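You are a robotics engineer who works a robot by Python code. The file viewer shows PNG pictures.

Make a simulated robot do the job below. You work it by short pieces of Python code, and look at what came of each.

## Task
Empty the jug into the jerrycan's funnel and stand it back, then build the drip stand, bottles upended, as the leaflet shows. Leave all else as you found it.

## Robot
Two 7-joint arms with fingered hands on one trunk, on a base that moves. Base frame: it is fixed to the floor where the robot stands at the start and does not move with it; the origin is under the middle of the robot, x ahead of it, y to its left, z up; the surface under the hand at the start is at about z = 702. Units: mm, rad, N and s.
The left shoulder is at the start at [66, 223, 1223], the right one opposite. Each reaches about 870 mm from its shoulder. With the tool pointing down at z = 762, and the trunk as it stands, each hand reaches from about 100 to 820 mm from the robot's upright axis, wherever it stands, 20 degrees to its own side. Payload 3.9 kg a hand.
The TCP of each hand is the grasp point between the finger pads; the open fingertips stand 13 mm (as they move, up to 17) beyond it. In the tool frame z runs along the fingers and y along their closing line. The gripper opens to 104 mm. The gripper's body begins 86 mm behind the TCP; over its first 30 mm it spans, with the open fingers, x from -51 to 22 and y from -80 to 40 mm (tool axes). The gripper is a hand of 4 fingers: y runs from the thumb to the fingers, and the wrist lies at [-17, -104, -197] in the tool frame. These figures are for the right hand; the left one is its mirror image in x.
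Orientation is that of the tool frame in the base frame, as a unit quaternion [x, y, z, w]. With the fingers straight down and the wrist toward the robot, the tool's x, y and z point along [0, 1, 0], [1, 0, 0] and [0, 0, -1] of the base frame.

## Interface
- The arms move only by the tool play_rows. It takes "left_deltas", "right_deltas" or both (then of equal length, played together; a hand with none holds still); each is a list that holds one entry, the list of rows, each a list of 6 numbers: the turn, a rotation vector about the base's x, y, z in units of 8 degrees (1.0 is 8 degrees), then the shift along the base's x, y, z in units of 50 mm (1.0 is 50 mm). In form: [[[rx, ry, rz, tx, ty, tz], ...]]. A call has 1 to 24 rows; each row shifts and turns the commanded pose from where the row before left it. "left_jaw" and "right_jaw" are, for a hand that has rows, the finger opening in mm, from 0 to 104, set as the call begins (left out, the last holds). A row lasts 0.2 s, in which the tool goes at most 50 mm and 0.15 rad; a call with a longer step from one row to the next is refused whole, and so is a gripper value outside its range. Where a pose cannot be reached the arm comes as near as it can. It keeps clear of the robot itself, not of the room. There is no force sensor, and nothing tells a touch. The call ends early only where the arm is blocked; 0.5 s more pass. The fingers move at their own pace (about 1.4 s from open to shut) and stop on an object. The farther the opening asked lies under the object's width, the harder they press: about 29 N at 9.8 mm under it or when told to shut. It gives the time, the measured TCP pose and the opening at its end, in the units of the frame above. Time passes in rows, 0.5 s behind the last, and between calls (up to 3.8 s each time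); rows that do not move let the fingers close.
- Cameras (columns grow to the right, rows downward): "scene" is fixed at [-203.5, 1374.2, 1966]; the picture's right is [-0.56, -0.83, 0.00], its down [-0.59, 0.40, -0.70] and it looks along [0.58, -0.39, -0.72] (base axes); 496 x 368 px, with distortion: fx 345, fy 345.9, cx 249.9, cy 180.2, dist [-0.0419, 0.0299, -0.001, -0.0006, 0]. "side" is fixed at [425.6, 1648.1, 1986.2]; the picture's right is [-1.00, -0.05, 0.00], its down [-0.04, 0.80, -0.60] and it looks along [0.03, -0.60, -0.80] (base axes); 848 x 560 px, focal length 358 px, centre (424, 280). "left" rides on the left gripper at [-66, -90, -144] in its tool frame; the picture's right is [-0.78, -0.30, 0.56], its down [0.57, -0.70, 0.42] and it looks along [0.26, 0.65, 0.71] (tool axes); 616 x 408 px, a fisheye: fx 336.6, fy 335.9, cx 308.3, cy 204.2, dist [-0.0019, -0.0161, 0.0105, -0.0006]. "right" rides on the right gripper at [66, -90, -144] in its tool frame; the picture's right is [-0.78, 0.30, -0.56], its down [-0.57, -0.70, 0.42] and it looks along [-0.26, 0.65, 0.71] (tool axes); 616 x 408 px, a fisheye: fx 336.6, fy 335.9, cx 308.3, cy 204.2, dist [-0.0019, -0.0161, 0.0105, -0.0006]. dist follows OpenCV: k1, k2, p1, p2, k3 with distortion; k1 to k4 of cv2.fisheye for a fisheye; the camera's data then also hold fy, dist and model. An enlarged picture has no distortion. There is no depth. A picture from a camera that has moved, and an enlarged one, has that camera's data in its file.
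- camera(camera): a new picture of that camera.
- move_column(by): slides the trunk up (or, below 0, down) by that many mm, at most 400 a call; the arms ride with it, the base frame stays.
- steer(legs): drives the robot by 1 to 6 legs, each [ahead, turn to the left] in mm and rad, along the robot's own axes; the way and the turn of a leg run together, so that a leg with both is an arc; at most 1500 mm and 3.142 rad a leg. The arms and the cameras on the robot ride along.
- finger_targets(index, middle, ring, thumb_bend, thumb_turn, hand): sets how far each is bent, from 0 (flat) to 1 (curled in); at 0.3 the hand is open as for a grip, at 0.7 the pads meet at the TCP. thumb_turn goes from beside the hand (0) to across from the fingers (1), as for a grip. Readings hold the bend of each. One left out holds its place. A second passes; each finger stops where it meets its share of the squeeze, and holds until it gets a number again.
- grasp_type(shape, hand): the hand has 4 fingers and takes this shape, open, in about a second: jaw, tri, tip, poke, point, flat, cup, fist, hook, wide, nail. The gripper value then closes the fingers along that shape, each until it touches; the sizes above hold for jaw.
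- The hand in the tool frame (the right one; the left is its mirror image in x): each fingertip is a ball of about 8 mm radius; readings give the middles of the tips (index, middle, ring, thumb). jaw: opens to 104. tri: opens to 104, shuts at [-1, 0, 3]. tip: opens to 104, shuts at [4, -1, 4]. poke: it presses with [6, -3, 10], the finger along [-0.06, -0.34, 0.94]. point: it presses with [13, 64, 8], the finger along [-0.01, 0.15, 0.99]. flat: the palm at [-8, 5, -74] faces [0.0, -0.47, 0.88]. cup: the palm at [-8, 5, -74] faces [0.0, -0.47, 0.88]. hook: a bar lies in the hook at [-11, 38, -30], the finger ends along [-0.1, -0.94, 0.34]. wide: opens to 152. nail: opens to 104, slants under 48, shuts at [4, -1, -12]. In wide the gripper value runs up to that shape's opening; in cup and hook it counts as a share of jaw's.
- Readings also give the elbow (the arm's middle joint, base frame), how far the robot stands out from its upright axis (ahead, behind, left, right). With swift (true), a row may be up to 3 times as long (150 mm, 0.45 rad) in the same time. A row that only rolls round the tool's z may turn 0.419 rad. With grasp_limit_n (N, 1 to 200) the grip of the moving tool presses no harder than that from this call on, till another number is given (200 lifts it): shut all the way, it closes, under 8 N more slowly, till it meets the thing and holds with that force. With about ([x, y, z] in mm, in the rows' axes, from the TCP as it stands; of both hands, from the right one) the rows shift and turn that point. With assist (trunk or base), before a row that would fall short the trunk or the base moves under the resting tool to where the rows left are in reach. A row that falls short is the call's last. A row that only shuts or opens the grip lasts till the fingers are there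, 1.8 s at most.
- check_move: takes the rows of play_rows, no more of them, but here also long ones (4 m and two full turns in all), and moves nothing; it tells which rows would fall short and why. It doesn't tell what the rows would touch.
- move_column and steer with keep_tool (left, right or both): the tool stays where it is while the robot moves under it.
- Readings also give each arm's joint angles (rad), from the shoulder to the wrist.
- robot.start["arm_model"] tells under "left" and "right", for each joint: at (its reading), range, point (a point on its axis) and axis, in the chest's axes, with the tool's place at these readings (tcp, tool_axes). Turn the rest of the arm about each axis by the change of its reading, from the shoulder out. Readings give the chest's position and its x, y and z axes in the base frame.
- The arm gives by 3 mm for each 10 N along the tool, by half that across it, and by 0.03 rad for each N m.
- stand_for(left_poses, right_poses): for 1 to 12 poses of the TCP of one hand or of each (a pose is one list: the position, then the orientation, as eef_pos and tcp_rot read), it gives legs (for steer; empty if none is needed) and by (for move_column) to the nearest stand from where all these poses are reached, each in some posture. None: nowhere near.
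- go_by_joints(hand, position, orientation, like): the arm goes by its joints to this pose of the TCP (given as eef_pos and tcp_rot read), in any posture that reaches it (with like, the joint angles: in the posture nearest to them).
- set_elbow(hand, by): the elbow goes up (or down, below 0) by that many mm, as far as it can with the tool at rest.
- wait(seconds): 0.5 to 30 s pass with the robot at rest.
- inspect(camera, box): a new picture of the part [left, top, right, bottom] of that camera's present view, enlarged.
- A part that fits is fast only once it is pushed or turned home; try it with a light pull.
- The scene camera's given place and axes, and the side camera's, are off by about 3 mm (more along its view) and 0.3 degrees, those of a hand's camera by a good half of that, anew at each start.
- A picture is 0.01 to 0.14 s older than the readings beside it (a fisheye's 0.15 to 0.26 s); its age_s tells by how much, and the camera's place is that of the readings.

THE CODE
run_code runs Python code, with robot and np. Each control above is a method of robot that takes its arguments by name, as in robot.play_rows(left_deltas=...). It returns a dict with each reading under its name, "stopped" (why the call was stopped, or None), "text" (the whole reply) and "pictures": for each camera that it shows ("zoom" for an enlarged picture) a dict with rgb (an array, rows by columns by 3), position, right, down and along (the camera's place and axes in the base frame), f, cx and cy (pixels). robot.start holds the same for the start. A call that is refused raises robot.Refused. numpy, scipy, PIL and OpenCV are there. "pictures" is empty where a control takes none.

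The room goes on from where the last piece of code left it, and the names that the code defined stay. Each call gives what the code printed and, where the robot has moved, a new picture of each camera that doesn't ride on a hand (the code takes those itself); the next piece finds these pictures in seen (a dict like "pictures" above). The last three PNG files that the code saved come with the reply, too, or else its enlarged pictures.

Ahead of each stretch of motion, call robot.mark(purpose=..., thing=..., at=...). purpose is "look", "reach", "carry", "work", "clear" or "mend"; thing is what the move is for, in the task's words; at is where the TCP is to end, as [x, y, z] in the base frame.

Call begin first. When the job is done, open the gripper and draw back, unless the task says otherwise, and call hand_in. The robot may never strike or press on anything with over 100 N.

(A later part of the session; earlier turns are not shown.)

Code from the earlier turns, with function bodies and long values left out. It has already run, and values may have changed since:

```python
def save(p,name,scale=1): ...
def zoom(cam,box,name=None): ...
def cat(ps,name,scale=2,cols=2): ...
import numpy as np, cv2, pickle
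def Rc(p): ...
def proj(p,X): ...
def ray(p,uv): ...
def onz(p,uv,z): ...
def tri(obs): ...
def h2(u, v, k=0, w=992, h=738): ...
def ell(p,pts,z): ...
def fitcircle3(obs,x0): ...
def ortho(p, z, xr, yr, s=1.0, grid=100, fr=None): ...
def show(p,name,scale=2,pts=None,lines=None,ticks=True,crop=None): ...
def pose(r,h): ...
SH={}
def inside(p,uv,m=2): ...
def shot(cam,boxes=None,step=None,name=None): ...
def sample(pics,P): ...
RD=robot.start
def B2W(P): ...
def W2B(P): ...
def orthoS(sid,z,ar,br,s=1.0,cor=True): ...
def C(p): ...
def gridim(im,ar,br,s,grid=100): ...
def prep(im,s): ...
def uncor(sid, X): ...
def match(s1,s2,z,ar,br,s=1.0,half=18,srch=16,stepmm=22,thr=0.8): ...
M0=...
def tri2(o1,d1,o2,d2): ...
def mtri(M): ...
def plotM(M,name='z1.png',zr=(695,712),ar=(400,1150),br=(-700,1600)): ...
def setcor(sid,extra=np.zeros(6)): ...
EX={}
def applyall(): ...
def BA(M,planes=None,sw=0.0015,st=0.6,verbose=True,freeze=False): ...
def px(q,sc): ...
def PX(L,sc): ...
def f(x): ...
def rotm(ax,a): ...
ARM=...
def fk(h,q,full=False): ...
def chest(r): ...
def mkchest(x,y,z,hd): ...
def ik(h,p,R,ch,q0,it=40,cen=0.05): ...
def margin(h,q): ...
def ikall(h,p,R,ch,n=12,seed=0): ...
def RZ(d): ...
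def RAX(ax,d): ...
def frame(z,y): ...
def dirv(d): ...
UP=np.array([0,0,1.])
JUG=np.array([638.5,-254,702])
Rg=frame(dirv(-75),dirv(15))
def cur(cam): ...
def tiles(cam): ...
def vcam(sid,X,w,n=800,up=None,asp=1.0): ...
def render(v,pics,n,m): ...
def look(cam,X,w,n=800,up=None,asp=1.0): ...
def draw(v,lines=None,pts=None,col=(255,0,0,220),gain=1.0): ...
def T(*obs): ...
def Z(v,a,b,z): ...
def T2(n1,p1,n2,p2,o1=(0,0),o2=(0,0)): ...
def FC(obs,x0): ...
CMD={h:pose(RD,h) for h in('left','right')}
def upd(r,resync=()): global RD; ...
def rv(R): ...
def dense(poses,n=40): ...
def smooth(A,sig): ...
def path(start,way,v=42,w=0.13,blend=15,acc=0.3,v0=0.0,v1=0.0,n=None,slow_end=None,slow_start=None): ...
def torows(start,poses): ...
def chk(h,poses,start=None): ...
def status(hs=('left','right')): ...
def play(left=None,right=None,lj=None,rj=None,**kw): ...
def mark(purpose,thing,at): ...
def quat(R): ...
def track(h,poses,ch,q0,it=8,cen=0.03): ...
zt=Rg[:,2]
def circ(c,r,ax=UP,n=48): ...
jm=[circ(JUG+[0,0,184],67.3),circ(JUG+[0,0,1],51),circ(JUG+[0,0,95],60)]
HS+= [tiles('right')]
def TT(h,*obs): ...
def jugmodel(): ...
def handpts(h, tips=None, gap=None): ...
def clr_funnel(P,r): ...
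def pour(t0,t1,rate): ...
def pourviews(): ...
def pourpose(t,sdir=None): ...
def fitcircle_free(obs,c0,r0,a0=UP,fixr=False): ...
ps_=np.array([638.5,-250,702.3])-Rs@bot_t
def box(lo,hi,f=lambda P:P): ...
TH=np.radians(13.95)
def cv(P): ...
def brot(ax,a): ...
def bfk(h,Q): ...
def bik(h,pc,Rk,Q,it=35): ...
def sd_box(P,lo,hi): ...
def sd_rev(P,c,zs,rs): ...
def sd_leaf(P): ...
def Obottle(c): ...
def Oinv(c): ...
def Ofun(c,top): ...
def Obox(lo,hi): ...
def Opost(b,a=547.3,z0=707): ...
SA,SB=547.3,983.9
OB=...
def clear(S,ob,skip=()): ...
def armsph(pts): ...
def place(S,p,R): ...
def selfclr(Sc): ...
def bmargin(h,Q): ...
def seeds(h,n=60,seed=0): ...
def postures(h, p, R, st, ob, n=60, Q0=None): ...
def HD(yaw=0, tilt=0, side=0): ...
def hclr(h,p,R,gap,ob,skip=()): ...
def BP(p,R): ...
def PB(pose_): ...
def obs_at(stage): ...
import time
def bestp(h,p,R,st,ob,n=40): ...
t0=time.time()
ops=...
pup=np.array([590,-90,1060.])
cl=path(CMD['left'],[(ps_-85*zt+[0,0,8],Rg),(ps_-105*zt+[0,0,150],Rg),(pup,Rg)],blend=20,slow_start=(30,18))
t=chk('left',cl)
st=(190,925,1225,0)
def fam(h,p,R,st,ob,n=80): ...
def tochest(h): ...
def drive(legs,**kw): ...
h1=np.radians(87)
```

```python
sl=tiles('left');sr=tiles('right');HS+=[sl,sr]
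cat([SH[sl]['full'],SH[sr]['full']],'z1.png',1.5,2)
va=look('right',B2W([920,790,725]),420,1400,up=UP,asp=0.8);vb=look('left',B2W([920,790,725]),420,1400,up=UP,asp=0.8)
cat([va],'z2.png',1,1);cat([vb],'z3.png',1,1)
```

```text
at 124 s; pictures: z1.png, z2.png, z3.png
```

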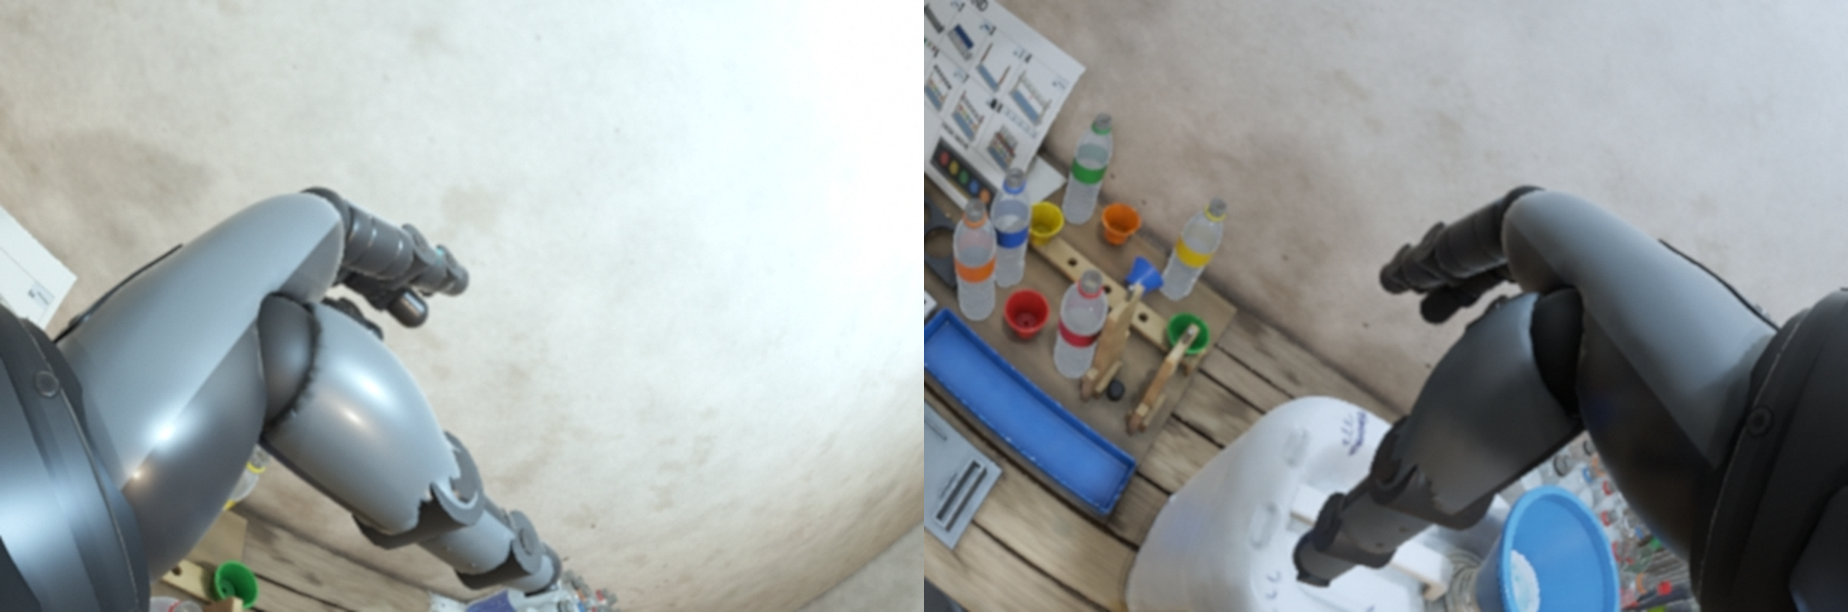

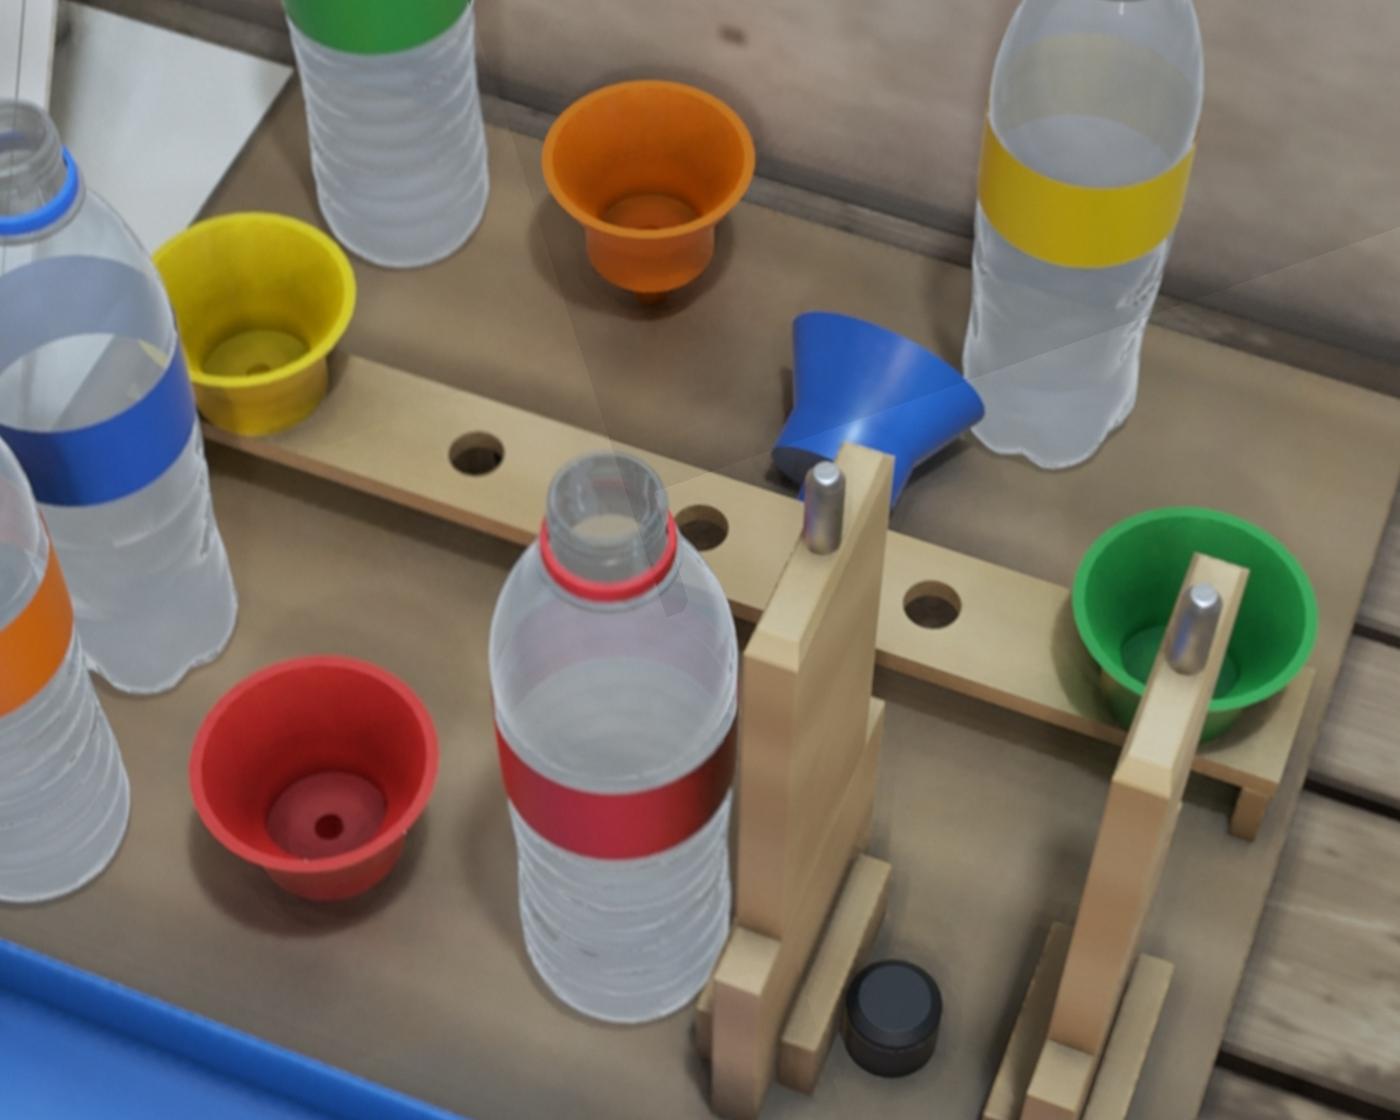

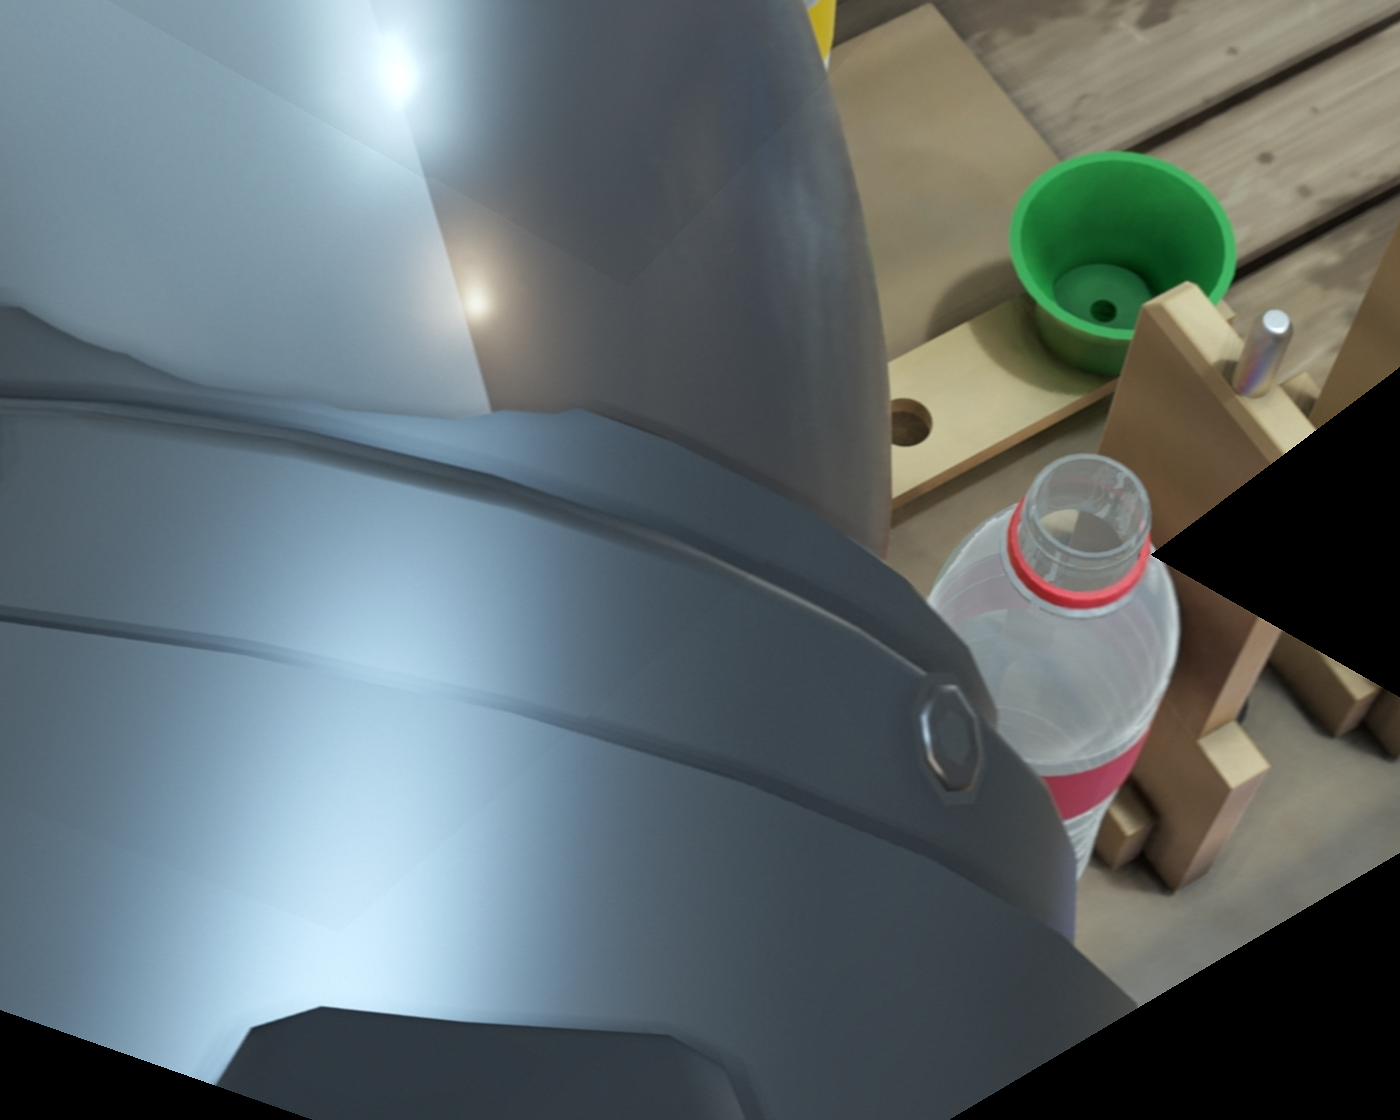

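```python
def addmatches(sid,others,ar=(430,1100),br=(200,1600),zs=(700,),**kw):
    M=[]
    for o in others:
        for z in zs:
            m=match(sid,o,z,ar,br,**kw);M+=m;print(sid,o,z,len(m),end='; ')
    print();return M
print(HS)
MM=list(M0)
for s_ in HS[2:5]: MM+=addmatches(s_,['S0','R0'],br=(-800,300),zs=(701,))
for s_ in(sl,sr): MM+=addmatches(s_,['S0','D0'],zs=(702,))
def labels(M):
    X,e,_,_=mtri(M);Xb=W2B(X);lab={}
    for m,x in zip(M,Xb): lab[id(m)]=0 if (220<x[1]<590 and 695<x[2]<703.5) or (x[1]>1470 and 695<x[2]<703) or (590<x[1]<730 and x[0]<600 and 695<x[2]<703.5) else (1 if (-330<x[1]<-130 and x[0]<660 and 698<x[2]<705) else -1)
    return lambda m:lab.get(id(m),-1)
s=BA(MM,planes=labels(MM))
for k,v in EX.items(): print(k,np.degrees(v[:3]),v[3:])
plotM(MM,zr=(695,715))
```

```text
['L0', 'R0', 'left4', 'right5', 'right7', 'left43', 'right44']
left4 S0 701 1; left4 R0 701 1; 
right5 S0 701 102; right5 R0 701 149; 
right7 S0 701 19; right7 R0 701 31; 
left43 S0 702 38; left43 D0 702 27; 
right44 S0 702 59; right44 D0 702 49; 
median |e| 0.08052177343705538 planes [700.89 702.34]
scene [0.1  0.04 0.14] [ 0.57 -4.34 -1.22]
side [ 0.15 -0.01  0.28] [1.08 1.8  0.2 ]
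left [-0.01 -0.01 -0.09] [0.35 2.29 0.99]
right [ 0.03  0.01 -0.01] [ 0.54 -2.03 -0.72]
L0 [ 0.05 -0.01 -0.01] [ 0.37  0.05 -0.09]
R0 [-0.01  0.03  0.01] [-0.38 -0.07 -0.11]
left4 [-0.04  0.02 -0.05] [-0.13 -0.13  0.01]
left43 [-0.03 -0.01  0.05] [0.   0.08 0.01]
right44 [ 0.02 -0.04 -0.01] [0.01 0.15 0.12]
right5 [-0.01  0.02  0.  ] [0.13 0.01 0.03]
right7 [ 0.02  0.   -0.  ] [-0.06 -0.03  0.06]
at 124 s; pictures: z1.png
```

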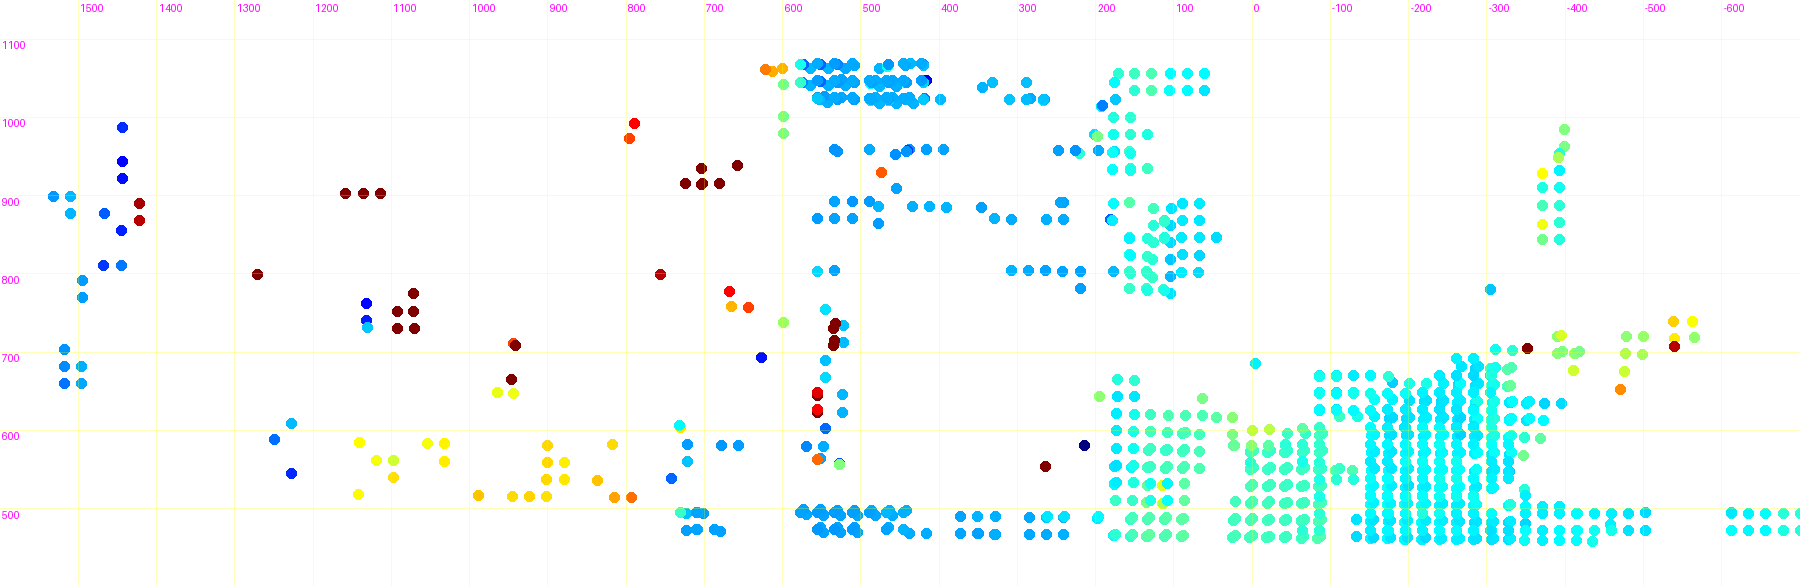

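```python
def stand():
    c,R=chest(RD);cb=W2B(c);return (cb[0],cb[1],cb[2],np.degrees(np.arctan2(R[1,0],R[0,0])-TH))
def qnow(h): return np.array(RD[h+'_joint angles'])
def body(h,Q,st=None,gap=104):
    st=st or stand();Rb=RZ(st[3]);c=np.array(st[:3]);pp,RR,pts,_=bfk(h,np.atleast_2d(Q));A=armsph(pts);H=handpts(h,gap=gap)
    Hs=np.concatenate([np.einsum('nij,kj->nki',RR,H[:,:3])+pp[:,None],np.tile(H[None,:,3:],(len(pp),1,1))],2)
    S=np.concatenate([A,Hs],1);S[...,:3]=S[...,:3]@Rb.T+c;return S,pp@Rb.T+c
def between(S1,S2): return (np.linalg.norm(S1[...,:,None,:3]-S2[None,:,:3],axis=-1)-S1[...,:,None,3]-S2[None,:,3]).min((-1,-2))
def other(h): return 'left' if h=='right' else 'right'
def simjoint(h,q1,ob,q0=None,qo=None):
    q0=qnow(h) if q0 is None else q0;Q=np.array([q0*(1-t)+q1*t for t in np.linspace(0,1,25)]);S,P=body(h,Q);cl,nm=clear(S,ob)
    So,_=body(other(h),qnow(other(h)) if qo is None else qo);d=P[-1]-P[0];dev=np.linalg.norm(np.cross(P-P[0],d/np.linalg.norm(d)),axis=1).max()
    print(h,'clear',round(cl.min()),nm[cl.argmin()],'other arm',round(between(S,So[0]).min()),'dev',round(dev),'zmin',round(P[:,2].min()),'dq',q1-q0)
def near(h,p,R,q0,ob,st=None):
    o=postures(h,p,R,st or stand(),ob,Q0=np.atleast_2d(np.array(q0,float)));return o[0] if o else None
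st=stand();print(st)
LW=(np.array([640,1200,1150.]),HD(-90,25));print('left wait');fam('left',*LW,st,OB)
RW=(np.array([670,770,1160.]),HD(0));print('right over tray');fam('right',*RW,st,OB)
RW2=(np.array([680,780,1060.]),HD(0));print('right over tray 2');fam('right',*RW2,st,OB)
```

```text
(np.float64(180.66421282897767), np.float64(918.9494230929608), np.float64(1229.3999999999999), np.float64(0.9840007624166596))
left wait
       (np.float64(60.0), np.float64(0.6), 482, 'wall', 280) [-0.31  1.75  0.4   1.92 -0.79  1.07  1.58] [ 255. 1427. 1287.]
       (np.float64(47.0), np.float64(0.47), 482, 'wall', 270) [ 1.    2.06 -1.07  2.04 -0.54  0.93  1.38] [ 243. 1408. 1350.]
       (np.float64(35.0), np.float64(0.35), 482, 'wall', 274) [-0.78  1.8   1.06  2.17  2.33 -1.   -1.23] [ 241. 1420. 1314.]
       (np.float64(23.0), np.float64(0.23), 482, 'wall', 271) [ 1.81  2.06 -1.57  2.29  2.37 -0.96 -1.29] [ 238. 1414. 1334.]
       (np.float64(12.0), np.float64(0.12), 482, 'wall', 114) [ 2.4  -0.16  2.27  2.32  1.57  1.89 -0.06] [ 460.  978. 1409.]
right over tray
       (np.float64(40.0), np.float64(0.4), 137, 'jer', 202) [ 1.04  1.32 -0.51  2.11 -1.88  1.61 -2.19] [ 430.  457. 1251.]
       (np.float64(19.0), np.float64(0.19), 275, 'jer', 176) [-0.49  2.37  0.79  2.   -1.37  0.96 -2.19] [ 341.  505. 1427.]
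       (np.float64(15.0), np.float64(0.15), 255, 'jer', 180) [-0.83  2.25  1.16  2.36  1.44 -1.1   1.35] [ 348.  477. 1390.]
right over tray 2
       (np.float64(35.0), np.float64(0.35), 189, 'jer', 199) [ 1.83  1.45 -1.71  2.16 -1.89  1.05 -1.9 ] [ 419.  477. 1361.]
       (np.float64(35.0), np.float64(0.35), 53, 'jer', 202) [ 0.67  1.05 -0.37  2.16 -2.25  1.63 -2.26] [ 428.  475. 1142.]
       (np.float64(14.0), np.float64(0.14), 201, 'jer', 185) [-1.01  2.37  1.    2.37  1.07 -0.94  1.61] [ 386.  493. 1379.]
       (np.float64(12.0), np.float64(0.12), 40, 'jer', 182) [ 0.48  0.69 -0.46  2.39  0.47 -1.87  0.94] [ 415.  538. 1042.]
at 124 s; pictures: none, as the robot has not moved
```

```python
for n,p,R in[('over',[680,800,1120],HD(0)),('over2',[690,790,1050],HD(0)),('pick',[684,781,728],HD(0)),('put',[SA,SB,730],HD(0))]:
    print(n);fam('left',np.array(p,float),R,st,OB)
print('socket L',[T2('bs2',a,'bd2',b,(0,0),(0,950)) for a,b in[((331,221),(345,1245)),((396,223),(409,1242)),((334,662),(353,1703)),((399,664),(414,1699))]])
print('socket R',[T2('bs',a,'bd',b,(950,0),(950,950)) for a,b in[((1515,215),(1524,1204)),((1573,222),(1581,1197)),((1523,657),(1528,1658)),((1581,663),(1584,1651))]])
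print('guides',[T2('bs2',a,'bd2',b,(0,0),(0,950)) for a,b in[((475,397),(473,1338)),((476,586),(476,1533)),((647,291),(645,1205)),((656,713),(648,1641))]],[T2('bs',a,'bd',b,(950,0),(950,950)) for a,b in[((1365,366),(1365,1320)),((1368,556),(1369,1517)),((1201,226),(1205,1212)),((1203,659),(1211,1657))]])
ar=(620,750);br=(580,980)
ims=[gridim(orthoS(s_,743,ar,br,4)[0],ar,br,4,20) for s_ in('S0','D0',sr)]
cat(ims,'z1.png',1,1)
```

```text
over
       (np.float64(63.0), np.float64(0.63), 316, 'jer', 191) [ 1.94  0.56 -1.45  1.59 -1.79  1.38 -1.67] [ 532. 1152. 1373.]
       (np.float64(54.0), np.float64(0.54), 316, 'jer', 141) [ 2.37  0.54 -1.9   1.97  1.53 -1.    1.89] [ 469. 1118. 1466.]
over2
       (np.float64(70.0), np.float64(0.7), 267, 'jer', 196) [ 1.86  0.47 -1.52  1.55 -1.9   1.3  -1.6 ] [ 544. 1134. 1340.]
       (np.float64(59.0), np.float64(0.59), 267, 'jer', 170) [ 2.17  0.45 -1.9   1.92  1.32 -1.04  2.01] [ 509. 1107. 1414.]
       (np.float64(23.0), np.float64(0.23), 267, 'jer', 196) [ 1.23  0.27 -0.86  1.62 -2.57  1.78 -1.96] [ 544. 1137. 1158.]
pick
       (np.float64(50.0), np.float64(0.5), 139, 'sockR', 148) [ 0.98  0.09 -1.72  1.24  0.32 -1.16  1.85] [ 493. 1107. 1062.]
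       (np.float64(47.0), np.float64(0.47), 139, 'sockR', 129) [ 0.83  0.07 -1.55  1.21  0.17 -1.19  1.7 ] [ 465. 1109. 1031.]
       (np.float64(41.0), np.float64(0.41), 139, 'sockR', 106) [ 0.65  0.01 -1.35  1.16 -0.03 -1.2   1.52] [ 428. 1101. 1000.]
       (np.float64(40.0), np.float64(0.4), 139, 'sockR', 177) [ 1.35 -0.   -1.84  1.02 -2.36  0.97 -1.38] [ 527. 1055. 1147.]
put
       (np.float64(60.0), np.float64(0.6), 177, 'table', 75) [-0.37  0.25 -0.82  1.92 -0.57 -1.03  0.89] [ 155. 1188.  956.]
       (np.float64(50.0), np.float64(0.5), 177, 'table', 115) [ 0.56  0.81 -1.68  2.02 -0.19 -1.28  1.85] [ 394. 1321. 1049.]
       (np.float64(31.0), np.float64(0.31), 177, 'table', 129) [ 1.18  0.67 -2.26  2.05  0.03 -1.25  2.4 ] [ 513. 1259. 1148.]
socket L [array([ 592.34, 1194.52,  742.53,    0.06]), array([ 592.34, 1181.75,  743.09,    0.06]), array([ 501.39, 1194.54,  743.33,    0.05]), array([ 501.36, 1182.07,  743.56,    0.13])]
socket R [array([592.65, 784.54, 742.95,   0.01]), array([592.94, 771.59, 742.84,   0.04]), array([501.64, 784.34, 742.89,   0.1 ]), array([501.67, 771.78, 743.21,   0.  ])]
guides [array([ 566.97, 1161.27,  713.52,    0.11]), array([ 527.17, 1161.4 ,  713.77,    0.09]), array([ 591.73, 1125.2 ,  712.51,    0.07]), array([ 502.28, 1125.42,  713.42,    0.02])] [array([567.24, 804.28, 713.65,   0.08]), array([527.47, 804.33, 714.38,   0.07]), array([591.98, 840.  , 714.03,   0.02]), array([502.8 , 839.75, 713.48,   0.17])]
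at 124 s; pictures: z1.png
```

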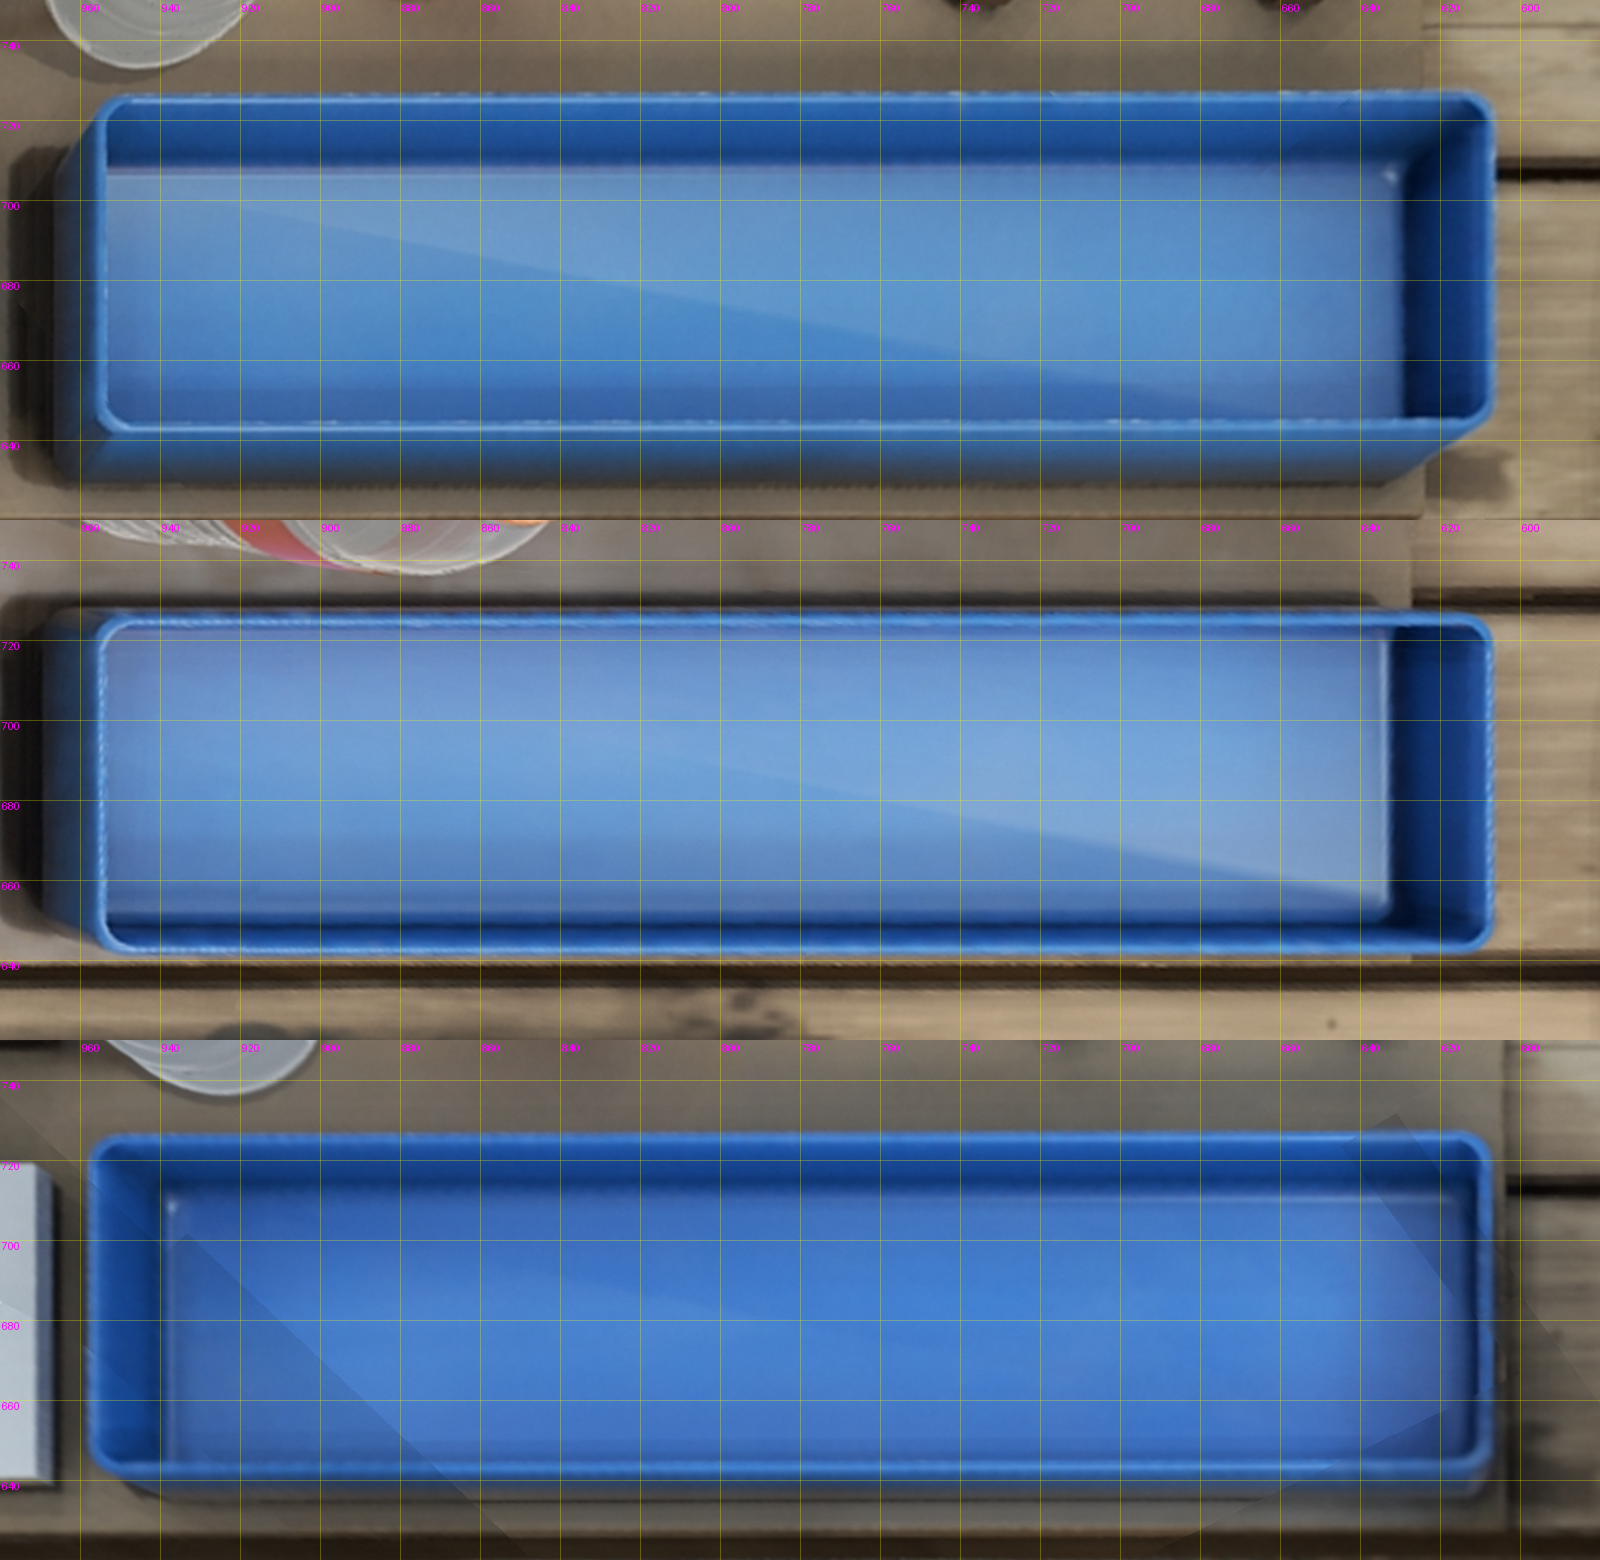

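```python
SA,SB=547.05,983.1;HOLE={c:SB+74*(2-i) for i,c in enumerate(['red','yellow','green','blue','orange'])}
def sim(h,poses,ob,q0=None,st=None,gap=104,skip=(),qo=None,held=None,verbose=True):
    # poses in the bench frame
    st=st or stand();Rb=RZ(st[3]);c=np.array(st[:3]);q=(qnow(h) if q0 is None else np.array(q0,float))[None];Qs=[];E=[]
    for p,R in poses:
        q,e,_=bik(h,Rb.T@(p-c),Rb.T@R,q,it=6);Qs.append(q[0]);E.append(e[0])
    Q=np.array(Qs);S,P=body(h,Q,st,gap);ca,na=clear(S[:,:18],ob);chd,nh=clear(S[:,18:],ob,skip)
    So,_=body(other(h),qnow(other(h)) if qo is None else qo,st);Sc=S[:,10:].copy();Sc[...,:3]=(Sc[...,:3]-c)@Rb
    mg=np.minimum(Q-ARM[h]['rng'][:,0],ARM[h]['rng'][:,1]-Q);i,j=np.unravel_index(mg.argmin(),mg.shape)
    txt=f"{h} n={len(Q)} err {max(E):.1f} margin {mg.min():.2f}(q{j+1}@{i}) arm {ca.min():.0f} {na[ca.argmin()]}@{ca.argmin()} hand {chd.min():.0f} {nh[chd.argmin()]}@{chd.argmin()} other {between(S,So[0]).min():.0f} self {selfclr(Sc).min():.0f}"
    if held is not None:
        Hs=np.array([place(held,p,R) for p,R in poses]);cc,nn=clear(Hs,ob,skip);txt+=f" held {cc.min():.0f} {nn[cc.argmin()]}@{cc.argmin()}"
    if verbose: print(txt,'qend',Q[-1])
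    return Q
def cmdB(h): return PB(CMD[h])
def nowB(h): return PB(pose(RD,h))
def W(ps): return [BP(p,R) for p,R in ps]
def A(*x): return np.array(x,float)
po=(A(690,795,1075),HD(0));o=near('left',*po,[2.0,0.47,-1.7,1.94,1.3,-1.1,1.8],OB);print(o);qo_=o[5]
simjoint('left',qo_,OB)
TP=A(684.4,781.8-4,727)
p1=path(po,[(A(684.4,778,900),HD(0)),(TP,HD(0))]);Q=sim('left',p1,OB,qo_,gap=98,skip=('tray',))
p2=path((TP,HD(0)),[(TP+[0,0,50],HD(0)),(A(SA+40,SB-60,785),HD(0)),(A(SA,SB-4,760),HD(0)),(A(SA,SB-4,728),HD(0))]);Q=sim('left',p2,OB,Q[-1],gap=86,skip=('tray',))
p3=path(p2[-1],[(A(SA,SB,830),HD(0)),(A(680,850,1000),HD(-60,20)),(A(809.5,717.9,985),HD(-90,30)),(A(809.5,717.9,903),HD(-90,30))]);Q=sim('left',p3,obs_at(1),Q[-1],gap=22,skip=('post1','tray'))
p4=path(p3[-1],[(A(809.5,717.9,960),HD(-90,30)),(A(680,720,975),HD(-90,30)),(A(620,1100,975),HD(-90,30)),(A(SA,1188,960),HD(-90,30)),(A(SA,1188,904),HD(-90,30))]);Q=sim('left',p4,obs_at(1),Q[-1],gap=12,skip=('post1','tray'))
```

```text
(np.float64(58.0), np.float64(0.58), 284, 'jer', 186, array([ 2.05,  0.53, -1.74,  1.94,  1.27, -1.2 ,  1.92]), array([ 523.47, 1137.65, 1391.1 ]))
left clear 142 post1 other arm 147 dev 70 zmin 1075 dq [ 0.49 -0.56 -0.2  -0.09  1.56 -0.58  4.59]
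left n=12 err 0.0 margin 0.35(q3@11) arm 138 sockR@11 hand 9 table@11 other 148 self 179 qend [ 1.45 -0.03 -2.21  1.29  0.74 -0.93  2.27]
left n=11 err 0.0 margin 0.07(q3@10) arm 145 sockR@0 hand 10 table@10 other 294 self 126 qend [ 1.45  0.44 -2.49  2.05  0.15 -1.19  2.72]
left n=20 err 0.0 margin 0.07(q3@0) arm 133 b_red@19 hand 3 b_red@19 other 232 self 93 qend [ 1.69  0.15 -2.17  0.99 -0.18  0.12  1.6 ]
left n=21 err 0.0 margin 0.03(q3@19) arm 140 b_red@0 hand 8 b_red@0 other 223 self 171 qend [ 1.56  2.02 -2.54  2.34 -0.21  0.23  0.28]
at 124 s; pictures: none, as the robot has not moved
```

```python
def family(h,p,R,ob,cond,st=None,n=150,dz=35):
    os_=[o for o in postures(h,p,R,st or stand(),ob,n) if cond(o[5])];os_.sort(key=lambda o:o[6][2]);out=[]
    for o in os_:
        if all(np.linalg.norm(o[6]-k[6])>dz for k in out): out.append(o)
    return out
chain=p1+p2+p3+p4
for o in family('left',*po,OB,lambda q:q[5]<0 and q[6]>0):
    print(o[:5],o[5],o[6].round());Q=sim('left',chain,obs_at(1),o[5],gap=22,skip=('tray','post1'))
```

```text
(np.float64(3.0), np.float64(0.03), 276, 'table', 84) [ 0.71 -0.37 -0.65  1.64 -0.33 -1.92  0.77] [ 420. 1003. 1035.]
left n=64 err 53.9 margin 0.03(q6@58) arm 133 b_red@42 hand 3 b_red@42 other 148 self 36 qend [-0.23 -0.21  0.36  2.48  0.77 -1.98 -1.84]
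(np.float64(5.0), np.float64(0.05), 277, 'b_orange', 111) [ 0.8  -0.22 -0.73  1.69 -0.13 -1.96  0.91] [ 451. 1035. 1042.]
left n=64 err 53.5 margin 0.03(q4@55) arm 133 b_red@42 hand 3 b_red@42 other 148 self 50 qend [-0.23 -0.21  0.36  2.48  0.77 -1.98 -1.84]
(np.float64(3.0), np.float64(0.03), 269, 'b_orange', 144) [ 0.92 -0.04 -0.83  1.75  0.14 -1.97  1.12] [ 488. 1075. 1065.]
left n=64 err 22.0 margin 0.03(q4@55) arm 133 b_red@42 hand 3 b_red@42 other 148 self 70 qend [ 1.56  2.02 -2.54  2.34 -0.21  0.23  0.28]
(np.float64(8.0), np.float64(0.08), 279, 'b_orange', 175) [ 1.08  0.15 -0.96  1.81  0.42 -1.93  1.33] [ 522. 1114. 1108.]
left n=64 err 22.0 margin 0.03(q4@55) arm 133 b_red@42 hand 3 b_red@42 other 148 self 84 qend [ 1.56  2.02 -2.54  2.34 -0.21  0.23  0.28]
(np.float64(15.0), np.float64(0.15), 284, 'jer', 192) [ 1.2   0.26 -1.05  1.84  0.59 -1.86  1.46] [ 539. 1135. 1144.]
left n=64 err 22.0 margin 0.03(q4@56) arm 133 b_red@42 hand 3 b_red@42 other 148 self 92 qend [ 1.56  2.02 -2.54  2.34 -0.21  0.23  0.28]
(np.float64(22.0), np.float64(0.22), 284, 'jer', 204) [ 1.31  0.35 -1.14  1.87  0.72 -1.78  1.57] [ 550. 1149. 1182.]
left n=64 err 22.0 margin 0.03(q3@57) arm 133 b_red@42 hand 3 b_red@42 other 148 self 93 qend [ 1.56  2.02 -2.54  2.34 -0.21  0.23  0.28]
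(np.float64(30.0), np.float64(0.3), 284, 'jer', 209) [ 1.42  0.42 -1.23  1.89  0.84 -1.7   1.65] [ 556. 1158. 1217.]
left n=64 err 22.0 margin 0.03(q3@57) arm 133 b_red@42 hand 3 b_red@42 other 148 self 93 qend [ 1.56  2.02 -2.54  2.34 -0.21  0.23  0.28]
(np.float64(44.0), np.float64(0.44), 284, 'jer', 209) [ 1.6   0.49 -1.37  1.91  0.98 -1.57  1.75] [ 556. 1162. 1272.]
left n=64 err 0.0 margin 0.03(q3@57) arm 133 b_red@42 hand 3 b_red@42 other 148 self 93 qend [ 1.56  2.02 -2.54  2.34 -0.21  0.23  0.28]
(np.float64(54.0), np.float64(0.54), 284, 'jer', 206) [ 1.72  0.52 -1.47  1.92  1.07 -1.47  1.81] [ 551. 1160. 1308.]
left n=64 err 0.0 margin 0.03(q3@57) arm 133 b_red@42 hand 3 b_red@42 other 148 self 93 qend [ 1.56  2.02 -2.54  2.34 -0.21  0.23  0.28]
(np.float64(58.0), np.float64(0.58), 284, 'jer', 190) [ 1.98  0.54 -1.68  1.94  1.23 -1.26  1.9 ] [ 531. 1145. 1374.]
left n=64 err 0.0 margin 0.03(q3@62) arm 133 b_red@42 hand 3 b_red@42 other 148 self 93 qend [ 1.56  2.02 -2.54  2.34 -0.21  0.23  0.28]
(np.float64(57.0), np.float64(0.57), 284, 'jer', 159) [ 2.26  0.48 -1.92  1.94  1.4  -1.    1.97] [ 493. 1110. 1437.]
left n=64 err 0.0 margin 0.03(q3@21) arm 133 b_red@42 hand 3 b_red@42 other 148 self 93 qend [ 1.56  2.02 -2.54  2.34 -0.21  0.23  0.28]
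(np.float64(53.0), np.float64(0.53), 284, 'jer', 129) [ 2.4   0.42 -2.03  1.94  1.5  -0.86  1.99] [ 466. 1083. 1463.]
left n=64 err 0.0 margin 0.03(q3@21) arm 133 b_red@42 hand 3 b_red@42 other 148 self 93 qend [ 1.56  2.02 -2.54  2.34 -0.21  0.23  0.28]
at 124 s; pictures: none, as the robot has not moved
```

```python
def goj(h,p,R,q):
    pw,Rw=BP(p,R);r=upd(robot.go_by_joints(hand=h,position=[float(x) for x in pw],orientation=quat(Rw),like=[float(x) for x in q]));CMD[h]=(pw,Rw);return r
def mk(purpose,thing,pB): mark(purpose,thing,B2W(pB))
o=near('left',*po,[1.45,0.43,-1.25,1.9,0.87,-1.68,1.67],OB);simjoint('left',o[5],OB)
mk('reach','blue tray',TP)
goj('left',*po,o[5]);status()
print(chk('left',W(p1+p2)))
sl=tiles('left');HS.append(sl)
MM+=addmatches(sl,['S0','D0',sr],zs=(702,));s=BA(MM,planes=labels(MM));print(np.degrees(EX[sl][:3]),EX[sl][3:])
def handlines(h,r=None):
    r=r or RD;p,R=pose(r,h);return [circ(p+R@np.array(t),8,ax,16) for t in r[h+'_fingertips'] for ax in(R[:,0],R[:,1])]
X=B2W(po[0]+[0,0,50]);vs=[look('right',X,330,900),look('side',X,330,900),look('scene',X,330,900),look('left',X-[0,0,50],260,900)]
cat([draw(v,handlines('left')) for v in vs],'z1.png',1,2)
```

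```text
left clear 142 post1 other arm 147 dev 92 zmin 1075 dq [-0.1  -0.66  0.29 -0.14  1.15 -1.06  4.34]
left B [ 690.01  794.59 1073.7 ] err [ 0.01 -0.41 -1.3 ] [ 0.18  0.14 -0.05] gap 96.3 q [ 1.43  0.41 -1.22  1.88  0.84 -1.71  1.65] elb [ 554.73 1158.02 1217.2 ]
right B [ 608.    556.13 1266.2 ] err [-0.46  0.22 -0.1 ] [0. 0. 0.] gap 103.8 q [ 1.48  2.4  -1.13  2.08 -1.12  1.05 -3.02] elb [ 161.23  459.48 1347.2 ]
t 128.9 chest [ 180.3   919.14 1229.  ] base [-48.5, 938.9, 0.261]
every row is in reach
left fingertips at the last pose, as now bent (base frame): [[355.0, 1085.0, 725.0], [351.0, 1108.0, 724.0], [345.0, 1131.0, 728.0], [237.0, 1068.0, 727.0]]
left45 S0 702 59; left45 D0 702 50; left45 right44 702 130; 
median |e| 0.09277360743224708 planes [700.48 701.98]
scene [0.09 0.04 0.13] [ 1.09 -4.27 -1.86]
side [ 0.15 -0.01  0.27] [ 1.32  1.54 -0.31]
left [-0.01  0.01 -0.08] [0.8  2.35 1.19]
right [ 0.02 -0.01 -0.  ] [ 0.6  -1.91 -0.19]
[0.06 0.02 0.01] [-0.24  0.35  0.26]
at 145 s; pictures: scene, side, z1.png
```

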